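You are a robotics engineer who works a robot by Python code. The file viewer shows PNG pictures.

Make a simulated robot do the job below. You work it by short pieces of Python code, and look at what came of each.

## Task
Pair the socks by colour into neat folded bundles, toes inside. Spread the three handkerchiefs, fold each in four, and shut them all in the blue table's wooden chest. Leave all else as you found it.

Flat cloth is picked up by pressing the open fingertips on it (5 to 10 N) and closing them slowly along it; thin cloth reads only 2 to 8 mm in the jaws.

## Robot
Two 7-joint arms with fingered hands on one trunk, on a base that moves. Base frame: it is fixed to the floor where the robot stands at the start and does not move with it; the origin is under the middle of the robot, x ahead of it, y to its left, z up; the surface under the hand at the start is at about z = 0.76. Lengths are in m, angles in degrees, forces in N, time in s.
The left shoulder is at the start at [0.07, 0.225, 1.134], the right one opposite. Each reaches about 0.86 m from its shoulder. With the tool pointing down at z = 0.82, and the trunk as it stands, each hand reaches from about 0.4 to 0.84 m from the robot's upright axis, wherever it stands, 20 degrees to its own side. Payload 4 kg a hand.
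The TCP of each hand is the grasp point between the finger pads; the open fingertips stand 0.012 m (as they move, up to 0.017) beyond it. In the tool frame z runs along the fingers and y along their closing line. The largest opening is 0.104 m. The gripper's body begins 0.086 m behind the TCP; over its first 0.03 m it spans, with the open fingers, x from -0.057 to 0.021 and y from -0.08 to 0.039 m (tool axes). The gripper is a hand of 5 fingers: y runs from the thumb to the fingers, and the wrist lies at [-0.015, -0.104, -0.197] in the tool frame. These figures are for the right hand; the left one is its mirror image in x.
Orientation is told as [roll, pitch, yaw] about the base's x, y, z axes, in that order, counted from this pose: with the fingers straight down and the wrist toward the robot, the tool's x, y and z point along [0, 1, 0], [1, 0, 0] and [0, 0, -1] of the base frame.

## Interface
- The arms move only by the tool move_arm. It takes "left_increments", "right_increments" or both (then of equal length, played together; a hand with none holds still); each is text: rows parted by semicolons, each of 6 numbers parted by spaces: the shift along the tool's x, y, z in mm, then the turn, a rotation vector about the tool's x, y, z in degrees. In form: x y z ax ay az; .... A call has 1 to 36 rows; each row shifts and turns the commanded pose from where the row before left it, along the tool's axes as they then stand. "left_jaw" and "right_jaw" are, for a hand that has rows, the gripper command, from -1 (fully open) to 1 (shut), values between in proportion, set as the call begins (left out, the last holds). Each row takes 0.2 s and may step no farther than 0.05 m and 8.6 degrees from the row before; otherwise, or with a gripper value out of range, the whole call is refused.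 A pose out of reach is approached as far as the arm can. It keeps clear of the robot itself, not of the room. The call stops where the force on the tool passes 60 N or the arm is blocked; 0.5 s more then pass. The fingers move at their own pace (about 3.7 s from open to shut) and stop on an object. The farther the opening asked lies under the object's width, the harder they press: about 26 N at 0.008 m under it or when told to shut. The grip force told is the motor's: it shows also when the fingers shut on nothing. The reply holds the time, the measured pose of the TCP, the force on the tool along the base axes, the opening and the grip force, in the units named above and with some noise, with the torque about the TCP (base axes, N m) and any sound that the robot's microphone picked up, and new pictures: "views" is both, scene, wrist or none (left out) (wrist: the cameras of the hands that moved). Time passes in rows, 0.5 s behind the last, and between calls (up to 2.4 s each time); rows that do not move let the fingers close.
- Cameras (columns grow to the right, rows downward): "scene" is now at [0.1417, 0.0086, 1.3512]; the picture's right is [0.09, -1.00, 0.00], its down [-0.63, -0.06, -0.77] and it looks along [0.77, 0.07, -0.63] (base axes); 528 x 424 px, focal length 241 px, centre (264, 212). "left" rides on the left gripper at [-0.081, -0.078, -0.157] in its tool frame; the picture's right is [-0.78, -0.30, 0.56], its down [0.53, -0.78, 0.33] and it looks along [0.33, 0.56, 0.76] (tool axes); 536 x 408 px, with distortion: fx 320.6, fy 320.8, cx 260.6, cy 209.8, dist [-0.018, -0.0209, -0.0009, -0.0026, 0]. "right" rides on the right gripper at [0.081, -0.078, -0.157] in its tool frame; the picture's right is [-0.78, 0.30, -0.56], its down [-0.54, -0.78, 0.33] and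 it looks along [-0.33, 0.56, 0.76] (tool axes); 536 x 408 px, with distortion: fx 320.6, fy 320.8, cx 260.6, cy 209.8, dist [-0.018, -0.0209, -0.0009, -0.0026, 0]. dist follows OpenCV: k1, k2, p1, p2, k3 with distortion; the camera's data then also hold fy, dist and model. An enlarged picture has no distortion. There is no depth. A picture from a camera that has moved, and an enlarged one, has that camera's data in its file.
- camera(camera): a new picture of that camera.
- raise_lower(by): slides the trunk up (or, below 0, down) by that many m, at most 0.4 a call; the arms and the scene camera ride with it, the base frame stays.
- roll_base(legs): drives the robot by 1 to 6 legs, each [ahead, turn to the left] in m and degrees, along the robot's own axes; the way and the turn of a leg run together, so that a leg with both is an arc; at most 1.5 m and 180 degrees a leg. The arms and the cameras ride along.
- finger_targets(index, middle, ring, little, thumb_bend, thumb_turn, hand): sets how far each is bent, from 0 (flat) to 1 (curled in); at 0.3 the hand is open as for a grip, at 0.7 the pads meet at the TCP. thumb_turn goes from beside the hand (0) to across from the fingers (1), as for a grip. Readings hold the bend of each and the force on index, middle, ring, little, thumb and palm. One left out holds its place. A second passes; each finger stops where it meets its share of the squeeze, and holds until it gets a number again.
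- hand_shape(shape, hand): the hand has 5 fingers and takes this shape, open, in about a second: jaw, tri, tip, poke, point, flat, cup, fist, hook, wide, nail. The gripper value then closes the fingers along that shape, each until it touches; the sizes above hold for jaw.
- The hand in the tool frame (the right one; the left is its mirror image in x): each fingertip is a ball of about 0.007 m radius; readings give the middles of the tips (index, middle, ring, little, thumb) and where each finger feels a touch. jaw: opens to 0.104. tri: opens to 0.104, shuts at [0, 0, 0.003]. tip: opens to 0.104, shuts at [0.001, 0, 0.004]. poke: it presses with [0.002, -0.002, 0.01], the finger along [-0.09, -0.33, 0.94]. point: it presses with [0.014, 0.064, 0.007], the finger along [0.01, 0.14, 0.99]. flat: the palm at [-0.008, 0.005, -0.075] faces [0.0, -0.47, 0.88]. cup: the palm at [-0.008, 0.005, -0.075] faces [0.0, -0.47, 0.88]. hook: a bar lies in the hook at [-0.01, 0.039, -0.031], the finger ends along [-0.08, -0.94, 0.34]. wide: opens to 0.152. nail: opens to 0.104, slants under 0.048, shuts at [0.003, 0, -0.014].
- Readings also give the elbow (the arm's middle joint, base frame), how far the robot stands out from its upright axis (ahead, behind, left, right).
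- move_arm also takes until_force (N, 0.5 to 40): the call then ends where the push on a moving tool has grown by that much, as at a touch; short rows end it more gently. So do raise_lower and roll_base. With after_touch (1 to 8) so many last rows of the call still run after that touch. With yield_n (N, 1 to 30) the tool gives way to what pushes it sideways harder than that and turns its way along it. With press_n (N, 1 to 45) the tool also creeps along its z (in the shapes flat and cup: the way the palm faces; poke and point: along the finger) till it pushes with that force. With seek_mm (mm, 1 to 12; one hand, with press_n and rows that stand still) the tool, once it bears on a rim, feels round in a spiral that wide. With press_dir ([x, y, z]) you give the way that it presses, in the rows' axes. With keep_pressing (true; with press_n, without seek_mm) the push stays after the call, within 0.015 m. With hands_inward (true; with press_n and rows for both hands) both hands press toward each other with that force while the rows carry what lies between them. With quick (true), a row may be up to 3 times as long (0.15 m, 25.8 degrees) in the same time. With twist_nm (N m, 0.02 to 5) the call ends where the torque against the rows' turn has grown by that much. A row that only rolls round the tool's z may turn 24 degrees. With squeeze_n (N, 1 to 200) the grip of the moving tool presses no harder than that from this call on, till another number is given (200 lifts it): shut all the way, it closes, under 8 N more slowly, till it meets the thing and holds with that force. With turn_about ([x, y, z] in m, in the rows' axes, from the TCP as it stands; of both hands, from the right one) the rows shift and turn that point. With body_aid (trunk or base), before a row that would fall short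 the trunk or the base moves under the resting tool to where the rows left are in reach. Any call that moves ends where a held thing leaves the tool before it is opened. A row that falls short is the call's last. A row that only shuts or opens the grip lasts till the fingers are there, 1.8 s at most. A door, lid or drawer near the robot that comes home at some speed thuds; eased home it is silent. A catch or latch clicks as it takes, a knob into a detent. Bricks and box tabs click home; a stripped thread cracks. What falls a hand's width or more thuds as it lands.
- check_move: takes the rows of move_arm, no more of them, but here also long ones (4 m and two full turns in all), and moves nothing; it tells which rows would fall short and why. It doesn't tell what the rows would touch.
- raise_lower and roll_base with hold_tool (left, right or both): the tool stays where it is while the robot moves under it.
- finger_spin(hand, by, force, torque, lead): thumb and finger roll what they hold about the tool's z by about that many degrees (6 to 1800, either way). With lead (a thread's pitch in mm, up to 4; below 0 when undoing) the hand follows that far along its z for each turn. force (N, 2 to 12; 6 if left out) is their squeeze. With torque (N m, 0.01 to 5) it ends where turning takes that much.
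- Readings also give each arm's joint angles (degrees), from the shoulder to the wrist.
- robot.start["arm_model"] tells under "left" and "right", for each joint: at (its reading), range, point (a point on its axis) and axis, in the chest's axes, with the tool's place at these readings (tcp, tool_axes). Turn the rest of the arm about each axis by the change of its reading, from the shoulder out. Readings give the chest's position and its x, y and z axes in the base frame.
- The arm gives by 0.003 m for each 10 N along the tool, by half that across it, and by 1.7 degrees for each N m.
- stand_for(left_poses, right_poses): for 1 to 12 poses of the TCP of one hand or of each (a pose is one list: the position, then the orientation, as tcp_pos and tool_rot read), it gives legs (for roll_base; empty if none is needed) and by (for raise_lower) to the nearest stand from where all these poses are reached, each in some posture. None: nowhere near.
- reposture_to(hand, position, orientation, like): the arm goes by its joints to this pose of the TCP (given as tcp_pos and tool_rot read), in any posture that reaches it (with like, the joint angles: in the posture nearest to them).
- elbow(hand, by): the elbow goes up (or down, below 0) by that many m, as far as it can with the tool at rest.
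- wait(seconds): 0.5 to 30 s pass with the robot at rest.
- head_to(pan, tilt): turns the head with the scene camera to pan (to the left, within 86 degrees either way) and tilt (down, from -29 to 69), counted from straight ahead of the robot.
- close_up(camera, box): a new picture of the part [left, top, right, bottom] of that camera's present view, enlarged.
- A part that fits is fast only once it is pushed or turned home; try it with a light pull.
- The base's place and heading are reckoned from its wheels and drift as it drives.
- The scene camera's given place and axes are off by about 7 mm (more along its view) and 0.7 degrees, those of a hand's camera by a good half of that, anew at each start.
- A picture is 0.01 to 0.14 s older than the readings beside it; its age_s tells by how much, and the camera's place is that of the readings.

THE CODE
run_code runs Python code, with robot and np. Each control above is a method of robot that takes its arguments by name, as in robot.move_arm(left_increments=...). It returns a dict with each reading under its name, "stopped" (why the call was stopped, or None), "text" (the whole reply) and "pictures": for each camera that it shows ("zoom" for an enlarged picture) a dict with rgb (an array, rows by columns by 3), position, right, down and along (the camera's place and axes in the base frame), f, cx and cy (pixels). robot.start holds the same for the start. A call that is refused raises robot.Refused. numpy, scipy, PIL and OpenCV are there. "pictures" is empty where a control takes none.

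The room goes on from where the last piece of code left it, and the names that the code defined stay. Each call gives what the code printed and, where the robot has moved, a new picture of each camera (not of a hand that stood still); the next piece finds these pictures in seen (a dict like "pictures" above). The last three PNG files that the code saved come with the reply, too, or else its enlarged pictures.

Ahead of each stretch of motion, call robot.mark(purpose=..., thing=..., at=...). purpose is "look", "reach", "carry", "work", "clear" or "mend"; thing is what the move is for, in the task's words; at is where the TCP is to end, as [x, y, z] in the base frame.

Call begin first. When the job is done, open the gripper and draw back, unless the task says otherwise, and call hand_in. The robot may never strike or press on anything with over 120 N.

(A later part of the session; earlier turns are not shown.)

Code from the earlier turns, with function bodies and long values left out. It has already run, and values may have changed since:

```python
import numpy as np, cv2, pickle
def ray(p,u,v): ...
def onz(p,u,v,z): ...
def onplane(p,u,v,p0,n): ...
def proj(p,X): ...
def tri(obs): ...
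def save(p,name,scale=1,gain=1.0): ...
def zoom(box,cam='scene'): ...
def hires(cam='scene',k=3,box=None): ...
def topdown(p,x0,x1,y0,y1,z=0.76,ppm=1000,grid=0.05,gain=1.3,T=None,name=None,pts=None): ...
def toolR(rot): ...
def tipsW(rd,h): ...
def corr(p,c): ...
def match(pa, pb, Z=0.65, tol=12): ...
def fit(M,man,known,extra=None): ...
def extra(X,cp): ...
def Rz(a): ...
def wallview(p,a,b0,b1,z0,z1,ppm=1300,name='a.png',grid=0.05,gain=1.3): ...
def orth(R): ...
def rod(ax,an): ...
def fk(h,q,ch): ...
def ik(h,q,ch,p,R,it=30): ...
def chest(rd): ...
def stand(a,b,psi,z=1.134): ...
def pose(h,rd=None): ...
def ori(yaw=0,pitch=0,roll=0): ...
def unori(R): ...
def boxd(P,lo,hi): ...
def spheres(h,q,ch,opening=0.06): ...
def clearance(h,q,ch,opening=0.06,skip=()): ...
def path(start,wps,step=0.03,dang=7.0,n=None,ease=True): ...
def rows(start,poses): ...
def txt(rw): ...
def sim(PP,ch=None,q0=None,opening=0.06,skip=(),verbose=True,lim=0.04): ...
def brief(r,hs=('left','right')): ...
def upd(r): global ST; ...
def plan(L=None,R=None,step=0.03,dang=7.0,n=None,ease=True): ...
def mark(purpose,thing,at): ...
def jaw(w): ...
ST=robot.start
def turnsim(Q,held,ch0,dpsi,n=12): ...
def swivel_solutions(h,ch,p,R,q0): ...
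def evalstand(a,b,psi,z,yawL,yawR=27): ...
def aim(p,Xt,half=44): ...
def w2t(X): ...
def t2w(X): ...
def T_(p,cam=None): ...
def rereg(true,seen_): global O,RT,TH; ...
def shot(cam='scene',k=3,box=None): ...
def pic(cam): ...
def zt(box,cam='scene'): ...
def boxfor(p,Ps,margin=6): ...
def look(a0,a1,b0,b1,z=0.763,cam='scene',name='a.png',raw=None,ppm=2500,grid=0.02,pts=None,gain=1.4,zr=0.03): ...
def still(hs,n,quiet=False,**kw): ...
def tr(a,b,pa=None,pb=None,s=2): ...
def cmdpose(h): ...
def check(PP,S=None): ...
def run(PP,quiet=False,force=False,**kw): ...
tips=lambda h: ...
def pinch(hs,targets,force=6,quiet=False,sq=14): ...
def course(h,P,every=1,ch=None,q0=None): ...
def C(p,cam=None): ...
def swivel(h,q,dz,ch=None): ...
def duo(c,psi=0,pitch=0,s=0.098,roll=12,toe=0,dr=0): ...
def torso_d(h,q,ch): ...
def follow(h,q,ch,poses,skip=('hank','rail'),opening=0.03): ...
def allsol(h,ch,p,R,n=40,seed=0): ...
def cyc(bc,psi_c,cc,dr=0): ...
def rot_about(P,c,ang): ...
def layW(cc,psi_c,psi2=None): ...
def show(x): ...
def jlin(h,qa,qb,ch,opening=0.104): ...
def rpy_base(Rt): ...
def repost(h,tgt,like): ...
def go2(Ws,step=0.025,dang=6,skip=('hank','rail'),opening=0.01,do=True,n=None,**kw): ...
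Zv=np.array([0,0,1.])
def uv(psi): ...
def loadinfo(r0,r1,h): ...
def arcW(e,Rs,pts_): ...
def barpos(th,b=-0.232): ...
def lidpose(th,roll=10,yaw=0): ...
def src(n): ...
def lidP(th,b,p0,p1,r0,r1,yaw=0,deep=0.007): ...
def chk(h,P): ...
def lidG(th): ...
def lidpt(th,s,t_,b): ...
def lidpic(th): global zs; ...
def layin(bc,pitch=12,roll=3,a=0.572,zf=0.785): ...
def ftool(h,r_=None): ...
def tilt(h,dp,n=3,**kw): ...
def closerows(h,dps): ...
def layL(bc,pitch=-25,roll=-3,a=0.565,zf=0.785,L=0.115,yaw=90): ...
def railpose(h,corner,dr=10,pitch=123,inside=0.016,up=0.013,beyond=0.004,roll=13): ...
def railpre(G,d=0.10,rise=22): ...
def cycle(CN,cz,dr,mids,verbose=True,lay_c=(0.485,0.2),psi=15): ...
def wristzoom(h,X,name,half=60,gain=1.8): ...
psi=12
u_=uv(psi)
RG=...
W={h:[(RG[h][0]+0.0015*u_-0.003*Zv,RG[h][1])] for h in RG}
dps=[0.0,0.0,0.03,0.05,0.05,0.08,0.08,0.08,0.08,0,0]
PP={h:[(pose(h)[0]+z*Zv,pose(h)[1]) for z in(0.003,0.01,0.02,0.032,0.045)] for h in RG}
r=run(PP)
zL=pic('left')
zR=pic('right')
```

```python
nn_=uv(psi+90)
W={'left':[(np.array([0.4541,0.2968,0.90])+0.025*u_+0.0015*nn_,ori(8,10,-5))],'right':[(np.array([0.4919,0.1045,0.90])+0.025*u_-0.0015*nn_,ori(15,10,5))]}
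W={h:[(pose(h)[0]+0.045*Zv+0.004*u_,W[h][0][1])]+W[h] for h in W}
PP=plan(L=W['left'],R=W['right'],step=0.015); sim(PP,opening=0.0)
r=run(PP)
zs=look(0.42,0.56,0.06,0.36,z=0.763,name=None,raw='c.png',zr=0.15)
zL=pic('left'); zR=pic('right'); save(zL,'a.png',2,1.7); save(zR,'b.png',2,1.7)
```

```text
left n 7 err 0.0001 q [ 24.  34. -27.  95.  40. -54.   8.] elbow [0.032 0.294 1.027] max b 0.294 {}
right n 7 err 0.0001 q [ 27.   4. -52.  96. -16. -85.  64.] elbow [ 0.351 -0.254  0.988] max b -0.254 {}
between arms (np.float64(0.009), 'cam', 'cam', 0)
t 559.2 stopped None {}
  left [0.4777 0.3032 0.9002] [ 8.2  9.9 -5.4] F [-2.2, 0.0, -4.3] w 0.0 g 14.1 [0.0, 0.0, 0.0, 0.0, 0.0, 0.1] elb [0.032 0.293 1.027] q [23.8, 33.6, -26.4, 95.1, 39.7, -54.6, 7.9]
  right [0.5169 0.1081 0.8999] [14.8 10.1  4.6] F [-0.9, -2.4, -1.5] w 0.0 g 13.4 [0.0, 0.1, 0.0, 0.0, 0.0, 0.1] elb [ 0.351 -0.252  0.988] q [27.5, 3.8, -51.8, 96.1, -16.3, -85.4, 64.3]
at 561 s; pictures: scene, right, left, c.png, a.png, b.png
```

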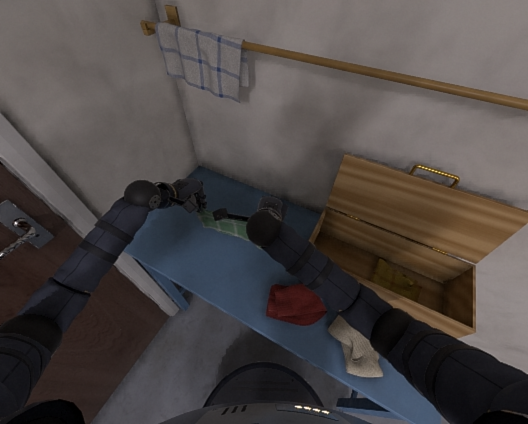

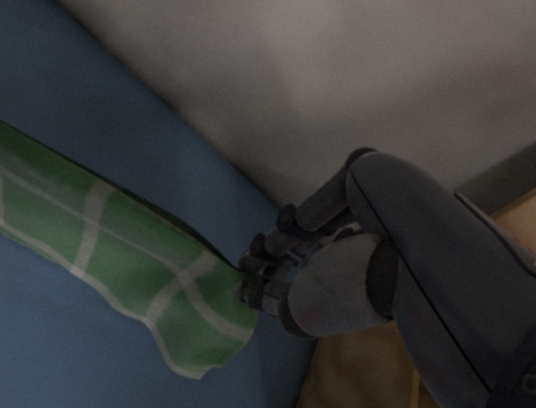

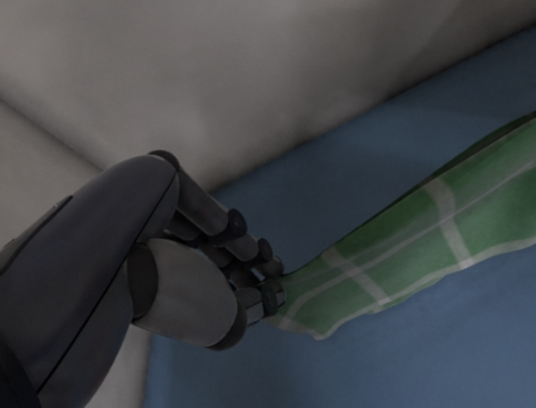

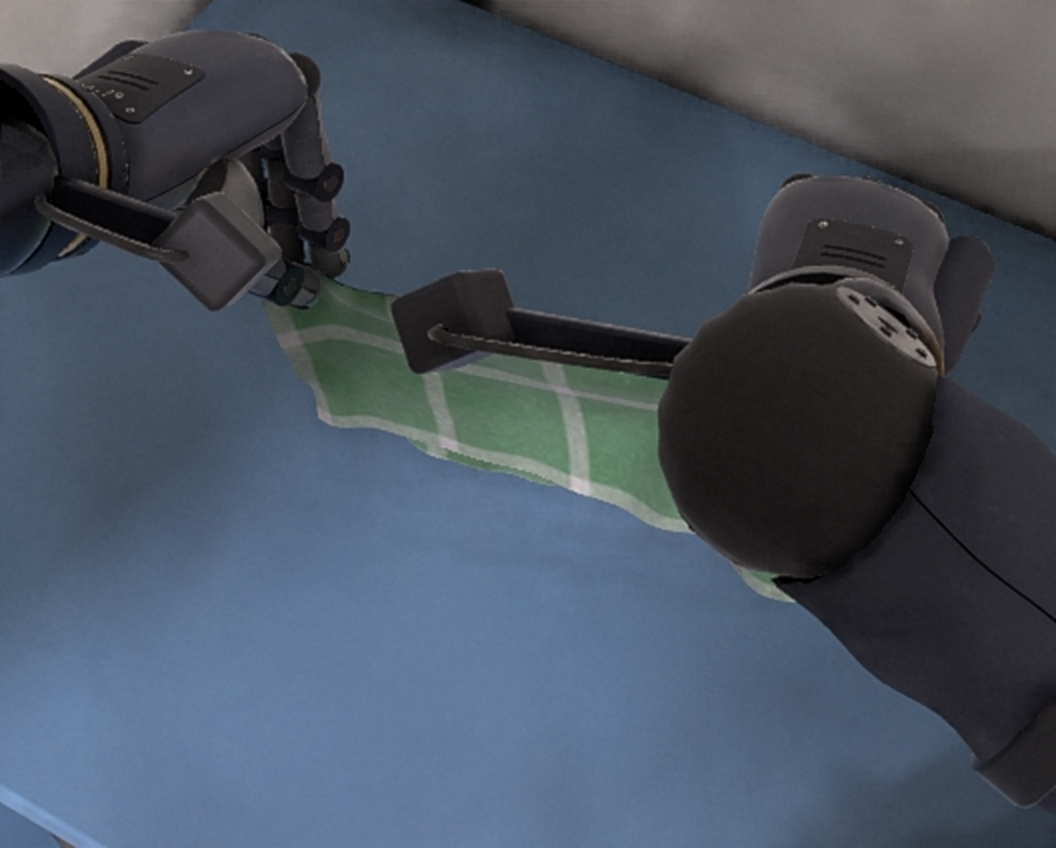

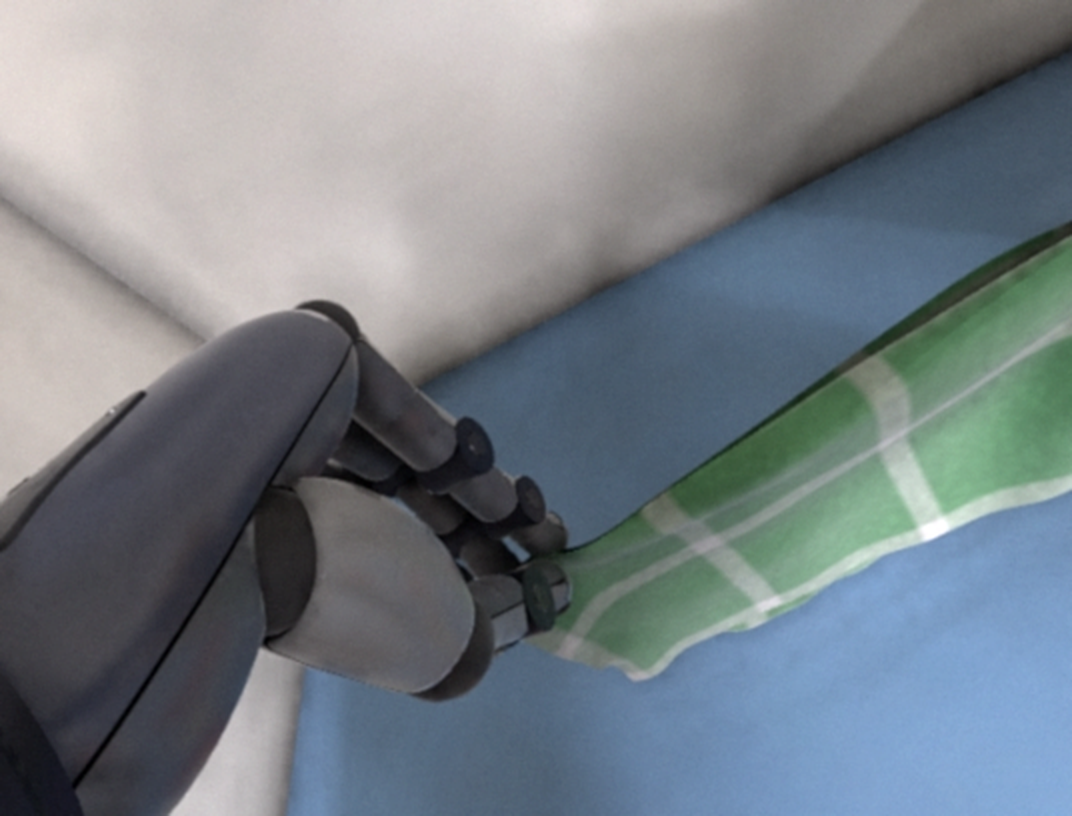

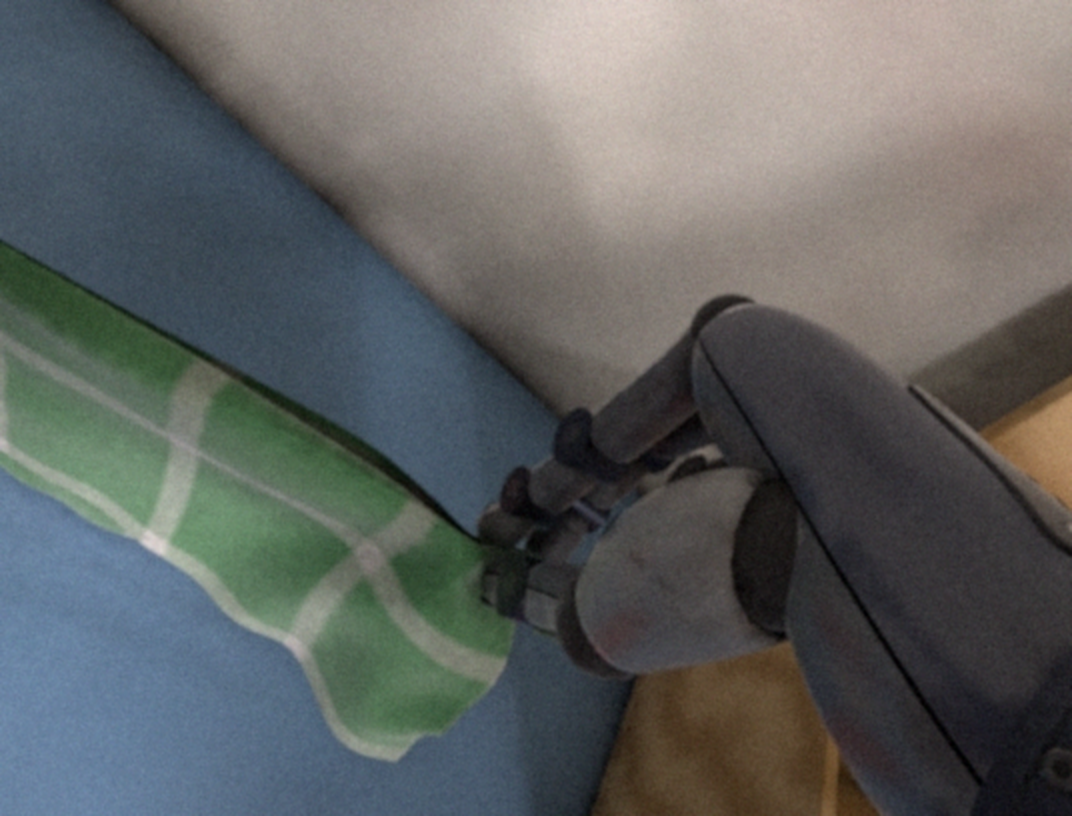

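```python
c0=(pose('left')[0]+pose('right')[0])/2*[1,1,0]; sp=np.linalg.norm(pose('left')[0]-pose('right')[0])/2; print(c0,sp); psi=11.4; u_=uv(psi)
Ws=[duo(c0+0.045*u_+0.897*Zv,psi,18,sp,7,3),duo(c0+0.035*u_+0.872*Zv,psi,22,sp,8,3),duo(c0-0.02*u_+0.83*Zv,psi,27,sp,9,2),duo(c0-0.09*u_+0.784*Zv,psi,32,sp,10,1)]
r=go2(Ws,step=0.016,dang=5,skip=())
zs=look(0.35,0.60,0.04,0.37,z=0.764,name='a.png',raw='c.png',ppm=3000)
```

```text
[0.4973 0.2057 0.    ] 0.09949665823533976
left n 16 err 0.0002 q [  1.  43. -35.  89.  57.   3. -10.] elbow [-0.085  0.283  1.028] max b 0.291 {'table': (0.022, 'thumb', 15)}
right n 16 err 0.0002 q [ 10.   5. -68.  83. -60. -71. 100.] elbow [ 0.265 -0.303  0.951] max b -0.253 {'table': (0.022, 'thumb', 15)}
between arms (np.float64(0.021), 'cam', 'cam', 0)
t 564.5 stopped None {}
  left [0.3893 0.2859 0.7836] [10.2 32.  -9.9] F [-0.8, -0.1, -1.4] w 0.0 g 13.9 [0.0, 0.0, 0.0, 0.1, 0.1, 0.0] elb [-0.084  0.283  1.029] q [1.1, 43.6, -35.5, 88.9, 56.0, 3.3, -8.0]
  right [0.429  0.0901 0.7841] [12.2 32.1 10.3] F [1.4, -1.7, 0.6] w 0.0 g 13.9 [0.1, 0.0, 0.0, 0.1, 0.0, 0.1] elb [ 0.264 -0.304  0.951] q [9.7, 5.3, -67.3, 83.4, -60.1, -70.2, 100.2]
at 564 s; pictures: scene, right, left, a.png, c.png
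```

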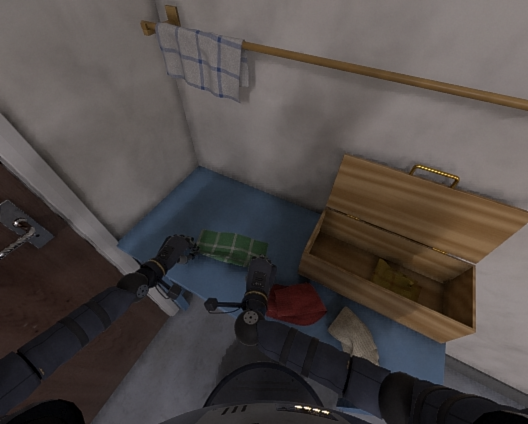

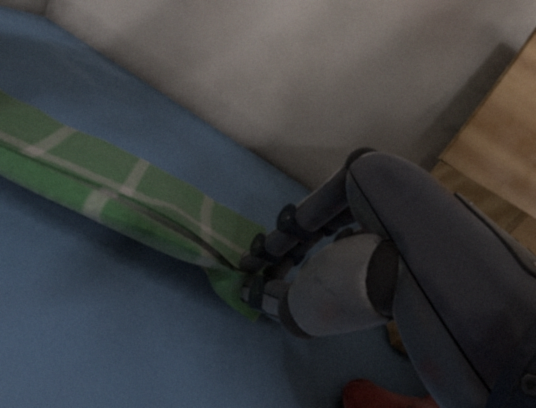

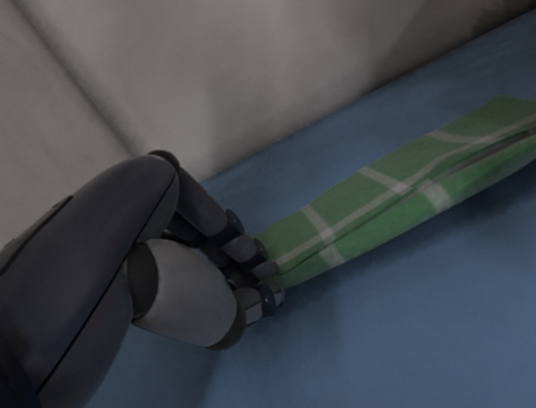

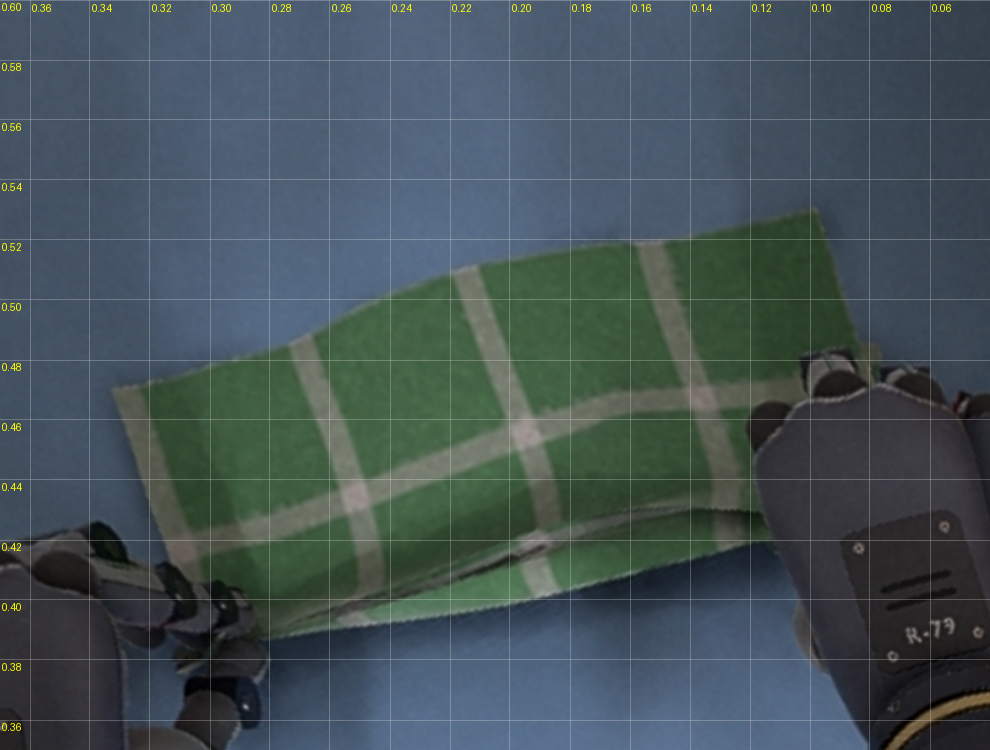

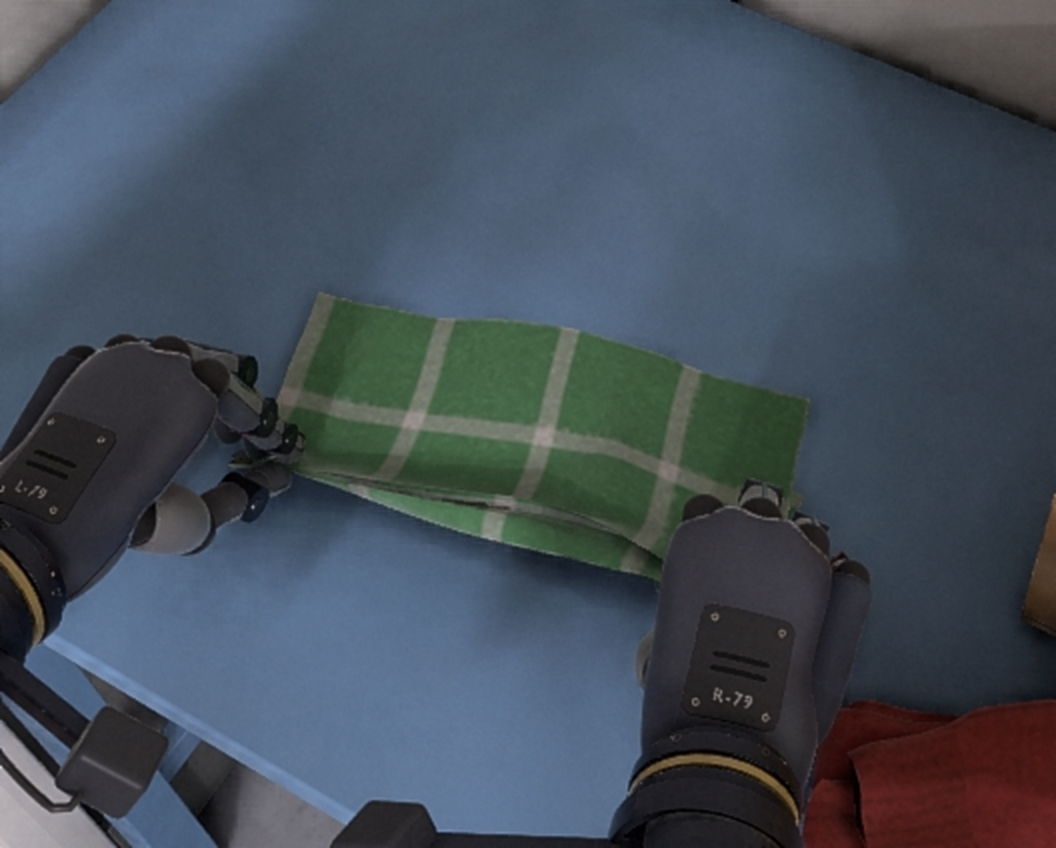

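```python
zs=look(0.43,0.55,0.04,0.16,z=0.764,name='a.png',raw='c.png',ppm=6000,grid=0.01,gain=1.8)
zR=zt([130,150,330,330],'right'); save(zR,'b.png',2,1.9)
```

```text
at 564 s; pictures: a.png, c.png, b.png
```

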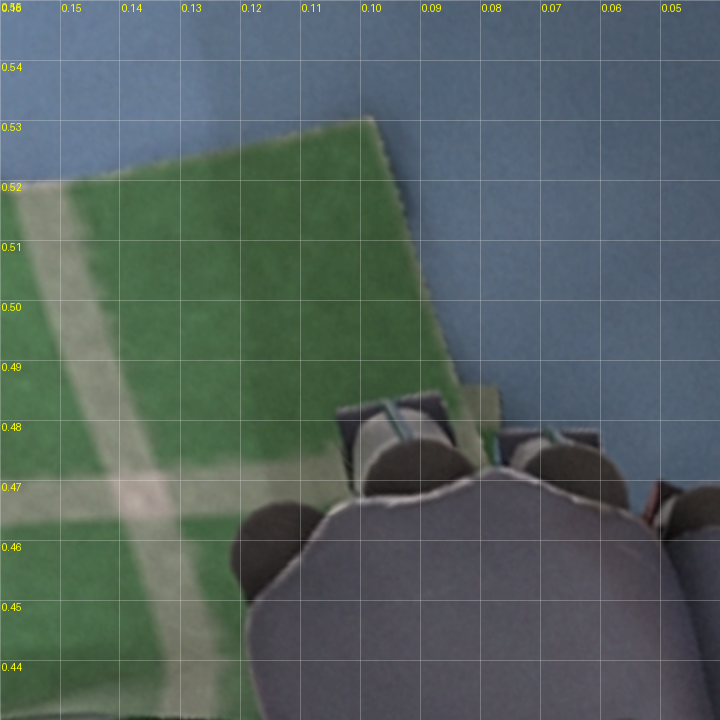

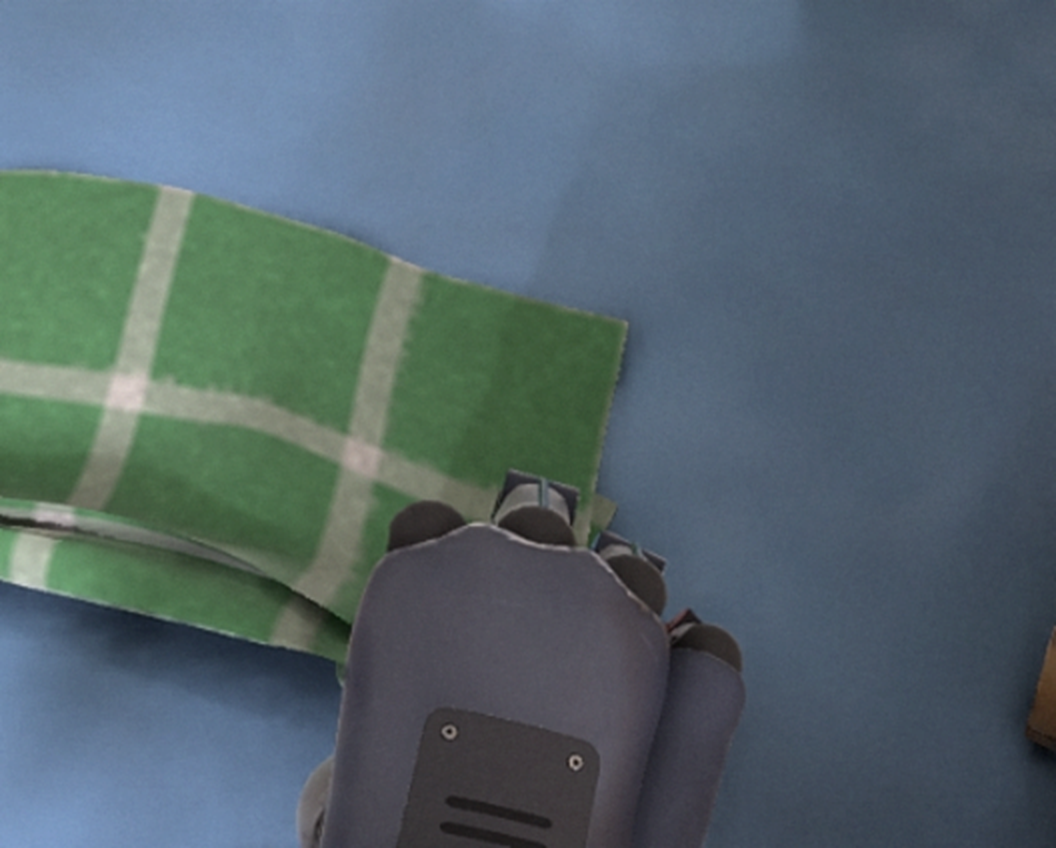

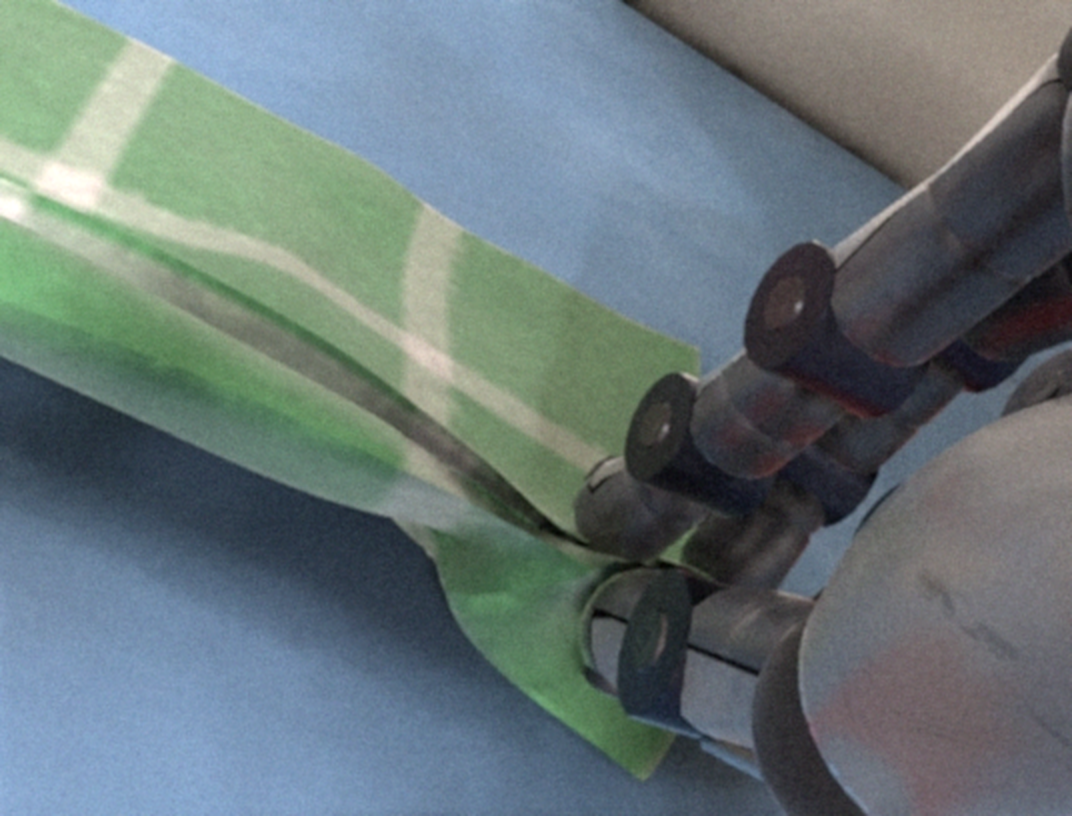

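```python
c1=(pose('left')[0]+pose('right')[0])/2*[1,1,0]; c1=c1+0.008*uv(psi+90)
for pe in(-18,-26):
    Ws=[duo(c1+0.012*u_+0.83*Zv,psi,20,sp,9,2),duo(c1-0.005*u_+0.89*Zv,psi,4,sp,8,3),duo(c1-0.028*u_+0.897*Zv,psi,-5,sp,8,3),duo(c1-0.024*u_+0.872*Zv,psi,-9,sp,8,3),duo(c1+0.03*u_+0.83*Zv,psi,(pe-9)/2,sp,8,3),duo(c1+0.10*u_+0.786*Zv,psi,pe,sp,8,3)]
    PP,Q=go2(Ws,step=0.018,dang=5,skip=(),do=False)
    for h in PP: print(h,show(follow(h,np.radians(ST[h+'_joint angles']),chest(ST),PP[h],skip=())))
    print(check(PP))
```

```text
left n 19 err 0.0001 q [ 40.  19. -32.  55.  43. -67.  -4.] elbow [0.145 0.264 1.045] max b 0.305 {'table': (0.032, 'thumb', 0)}
right n 19 err 0.0000 q [ 30.  -5. -35.  66.   3. -76.  51.] elbow [ 0.343 -0.202  1.001] max b -0.202 {'table': (0.032, 'thumb', 0)}
between arms (np.float64(0.027), 'cam', 'cam', 18)
left ({'err': 0.0001, 'margin': 34, 'jm': (4, 7), 'cl': (0.112, 'handle', 'fore', 11), 'torso': 0.149}, array([ 40.,  19., -32.,  55.,  43., -67.,  -4.]))
right ({'err': 0.0, 'margin': 17, 'jm': (6, 8), 'cl': (0.066, 'cfront', 'fing', 0), 'torso': 0.058}, array([ 30.,  -5., -35.,  66.,   3., -76.,  51.]))
True
left n 19 err 0.0001 q [ 47.  15. -35.  43.  43. -71.  -6.] elbow [0.182 0.257 1.068] max b 0.305 {'table': (0.032, 'thumb', 0)}
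right n 19 err 0.0000 q [ 35.  -7. -31.  58.   9. -79.  47.] elbow [ 0.356 -0.184  1.017] max b -0.184 {'table': (0.032, 'thumb', 0)}
between arms (np.float64(0.024), 'cam', 'cam', 18)
left ({'err': 0.0001, 'margin': 34, 'jm': (4, 7), 'cl': (0.112, 'handle', 'fore', 11), 'torso': 0.148}, array([ 47.,  15., -35.,  43.,  43., -71.,  -6.]))
right ({'err': 0.0, 'margin': 16, 'jm': (2, 18), 'cl': (0.066, 'cfront', 'fing', 0), 'torso': 0.058}, array([ 35.,  -7., -31.,  58.,   9., -79.,  47.]))
True
at 564 s; pictures: scene
```

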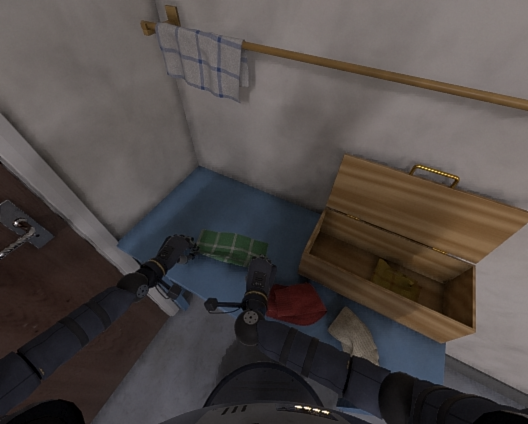

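```python
mark('mend','green handkerchief',c1+0.10*u_+0.786*Zv)
r=run(PP)
zs=look(0.33,0.58,0.04,0.37,z=0.764,name='a.png',raw='c.png',ppm=3000)
```

```text
t 568.8 stopped None {}
  left [0.4864 0.313  0.7865] [  8.3 -25.7  -8. ] F [-0.4, -0.5, -0.8] w 0.0 g 14.1 [0.0, 0.0, 0.0, 0.0, 0.0, 0.0] elb [0.181 0.257 1.067] q [46.7, 15.1, -34.8, 43.2, 43.0, -71.3, -5.7]
  right [0.5256 0.1181 0.7861] [ 14.4 -25.9   8.1] F [0.7, -0.6, 0.5] w 0.0 g 14.1 [0.0, 0.1, 0.0, 0.0, 0.0, 0.0] elb [ 0.386 -0.202  1.029] q [39.0, -1.6, -44.3, 58.1, 20.4, -76.8, 54.9]
at 569 s; pictures: scene, right, left, a.png, c.png
```

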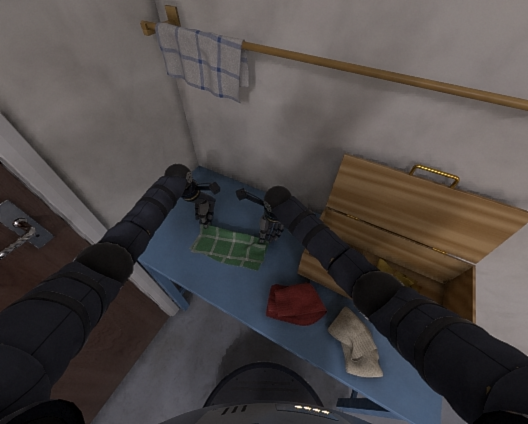

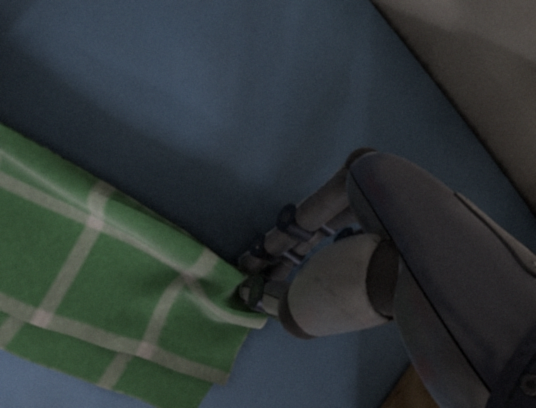

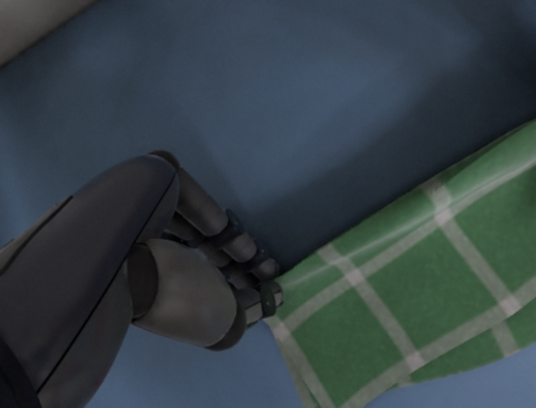

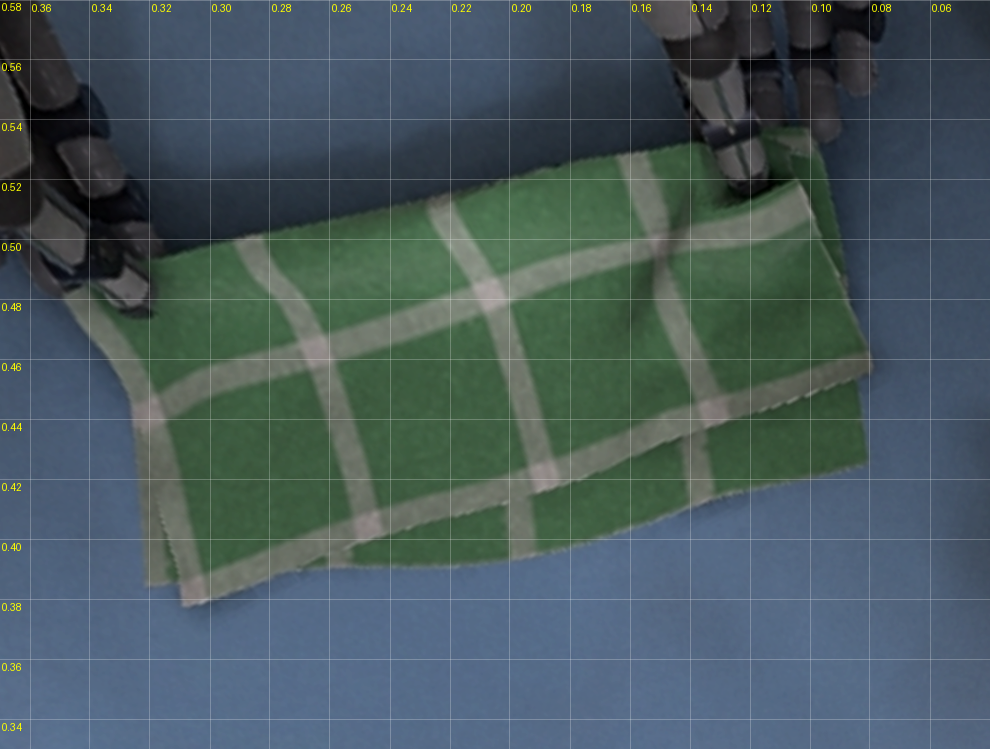

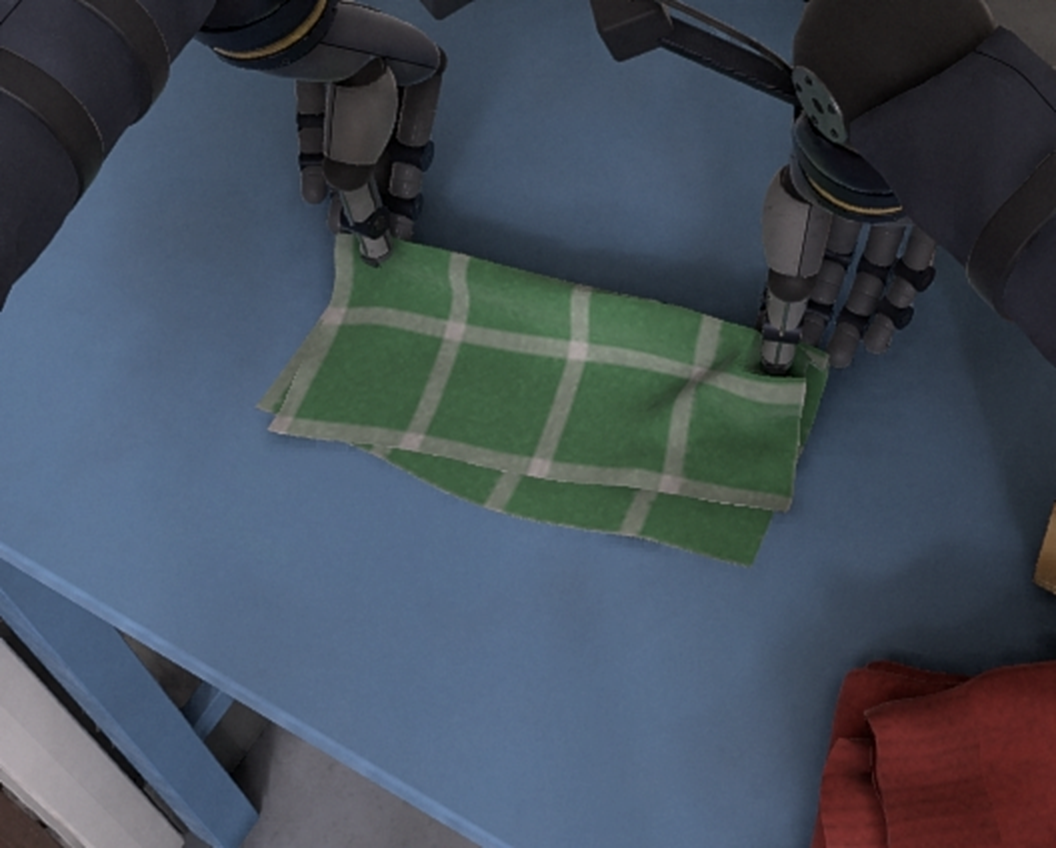

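```python
PP={}
for h in('left','right'):
    p_,R_=cmdpose(h)
    PP[h]=[(p_+d*u_+z*Zv,R_) for d,z in[(0,0),(0,0.001),(0.001,0.002),(0.003,0.006),(0.007,0.014),(0.012,0.026),(0.014,0.04)]]
mark('clear','green handkerchief',c1+0.114*u_+0.826*Zv)
r=run(PP,left_jaw=jaw(0.024),right_jaw=jaw(0.024))
zs=look(0.33,0.58,0.04,0.37,z=0.764,name='a.png',raw='c.png',ppm=3000)
```

```text
t 571.3 stopped None {}
  left [0.5003 0.3159 0.826 ] [  8.4 -25.6  -8. ] F [0.2, -0.4, -0.8] w 0.0251 g 0.1 [0.0, 0.0, 0.0, 0.0, 0.0, 0.0] elb [0.19  0.263 1.08 ] q [49.6, 15.3, -34.4, 45.5, 42.9, -76.0, -4.0]
  right [0.5397 0.1208 0.8265] [ 14.4 -25.8   8. ] F [1.2, 0.0, -2.3] w 0.0247 g 0.1 [0.0, 0.0, 0.0, 0.0, 0.1, 0.1] elb [ 0.398 -0.199  1.039] q [41.7, -1.1, -42.6, 61.3, 21.6, -82.2, 54.3]
at 571 s; pictures: scene, right, left, a.png, c.png
```

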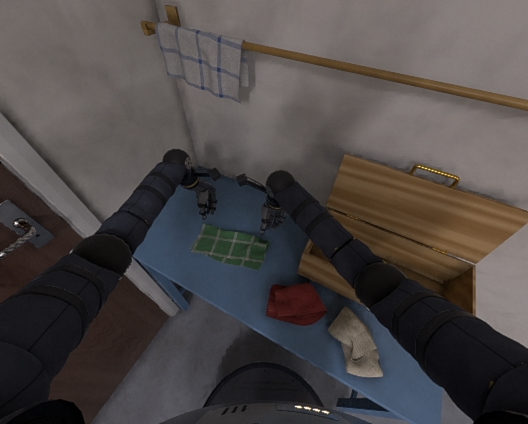

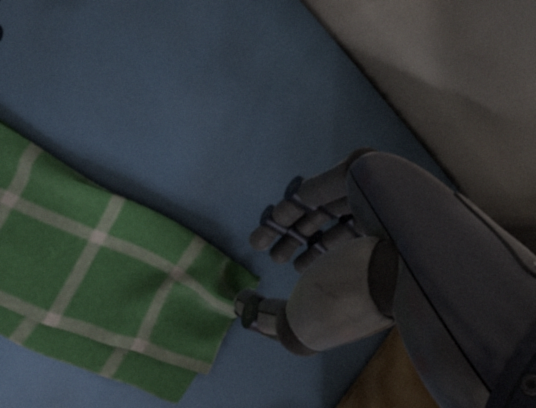

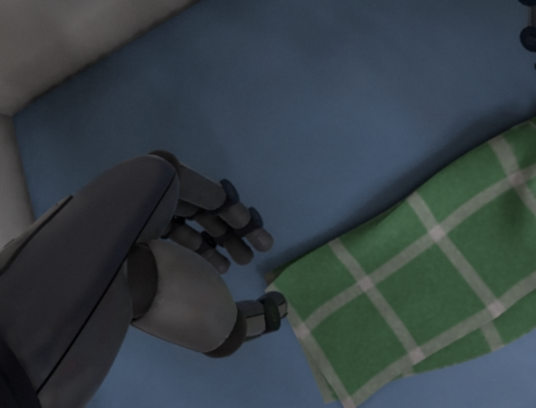

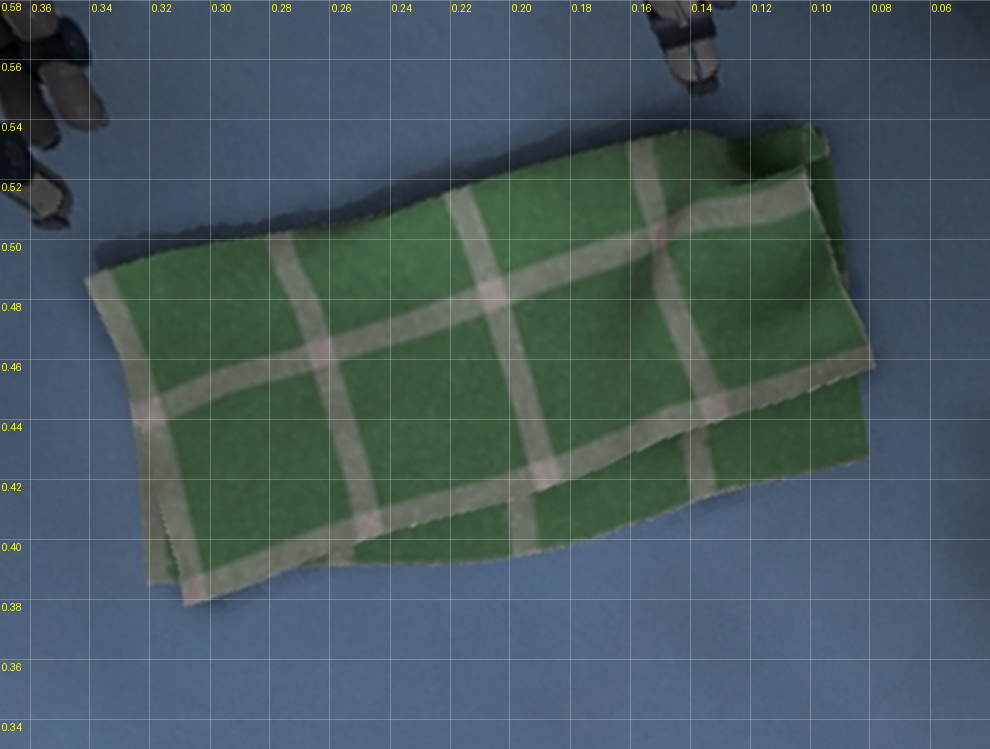

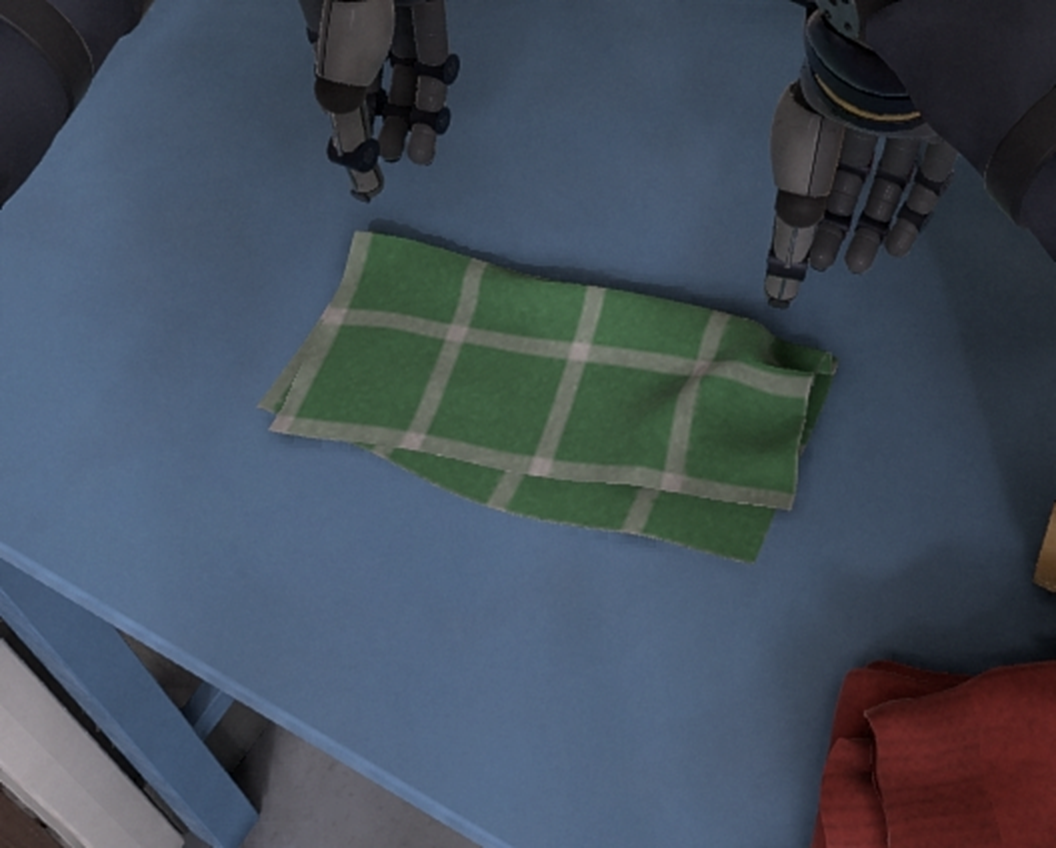

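```python
zs=look(0.41,0.55,0.06,0.18,z=0.764,name='a.png',raw='c.png',ppm=6000,grid=0.01,gain=1.8)
zl=zt([130,210,320,405],'right'); save(zl,'b.png',2,1.9)
```

```text
at 571 s; pictures: a.png, c.png, b.png
```

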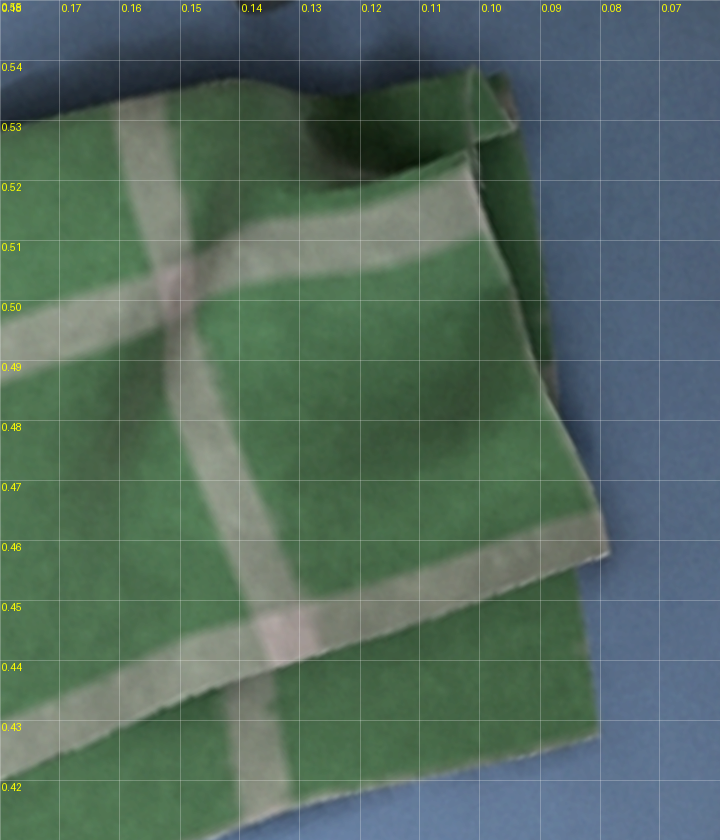

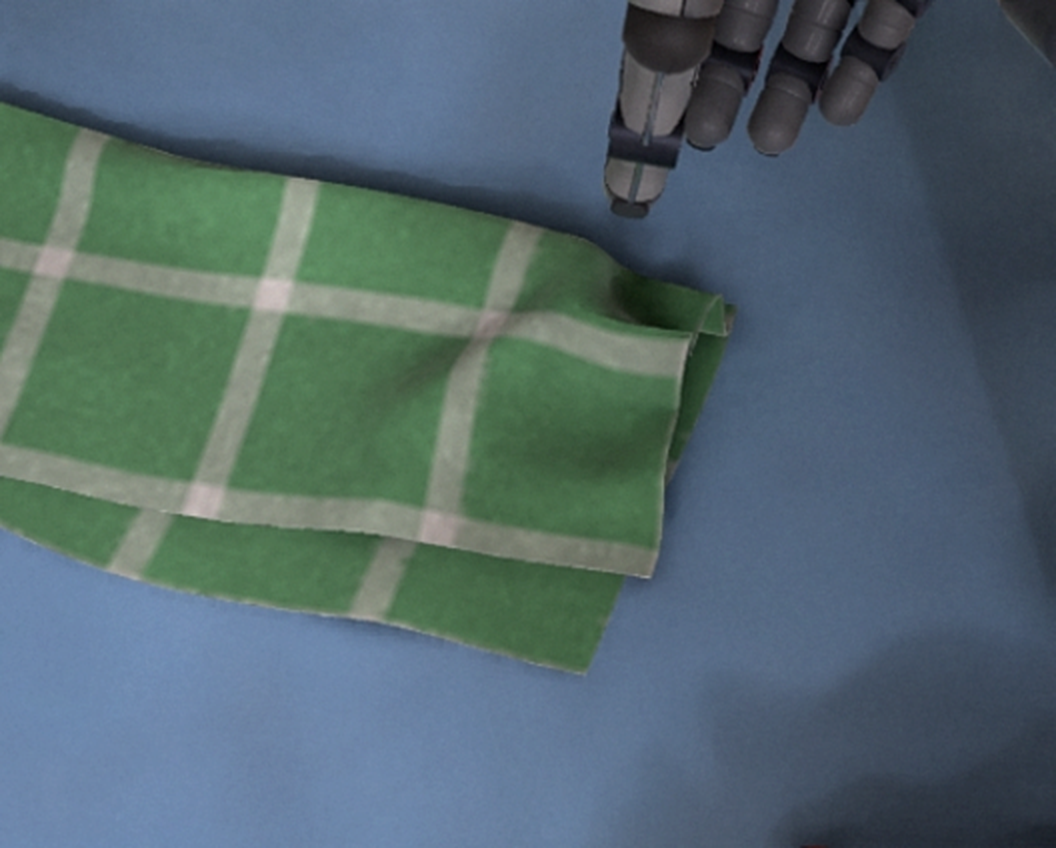

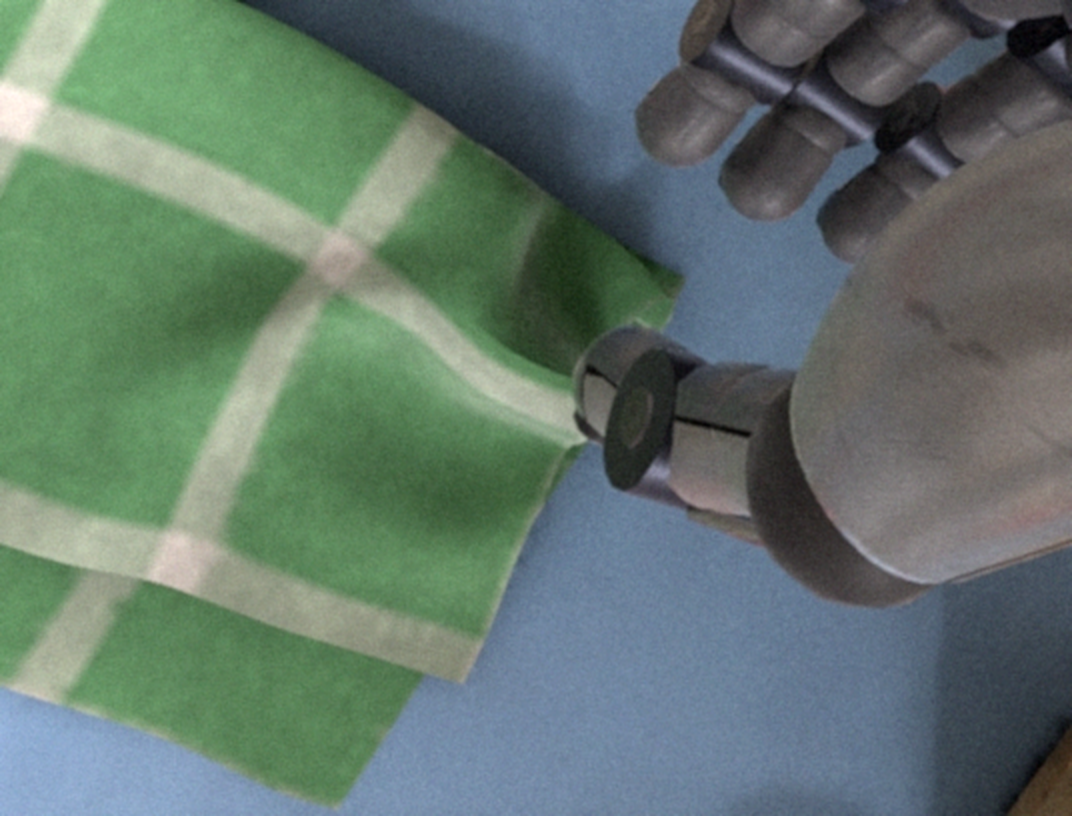

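```python
for nm,a_,b_ in[('hump edge stripe near',(682,376),(586,442)),('stripe cross',(490,322),(338,262)),('crease at stripe',(525,226),(436,120)),('far corner',(735,306),(684,275)),('top corner',(651,577),(464,682)),('bottom corner',(586,672),(338,805)),('hem cross',(441,527),(183,562))]:
    print(nm,end=' '); tr(a_,b_)
```

```text
hump edge stripe near [0.5051 0.0949 0.7784] [0.0001 0.0001]
stripe cross [0.4995 0.1485 0.7703] [0.0005 0.0005]
crease at stripe [0.5284 0.1537 0.7735] [0.0011 0.0011]
far corner [0.5389 0.0963 0.7629] [0.0005 0.0005]
top corner [0.458  0.0781 0.7646] [0.0003 0.0003]
bottom corner [0.4287 0.0806 0.7627] [0.0001 0.0001]
hem cross [0.4447 0.1316 0.7643] [0. 0.]
at 571 s; pictures: none, as the robot has not moved
```

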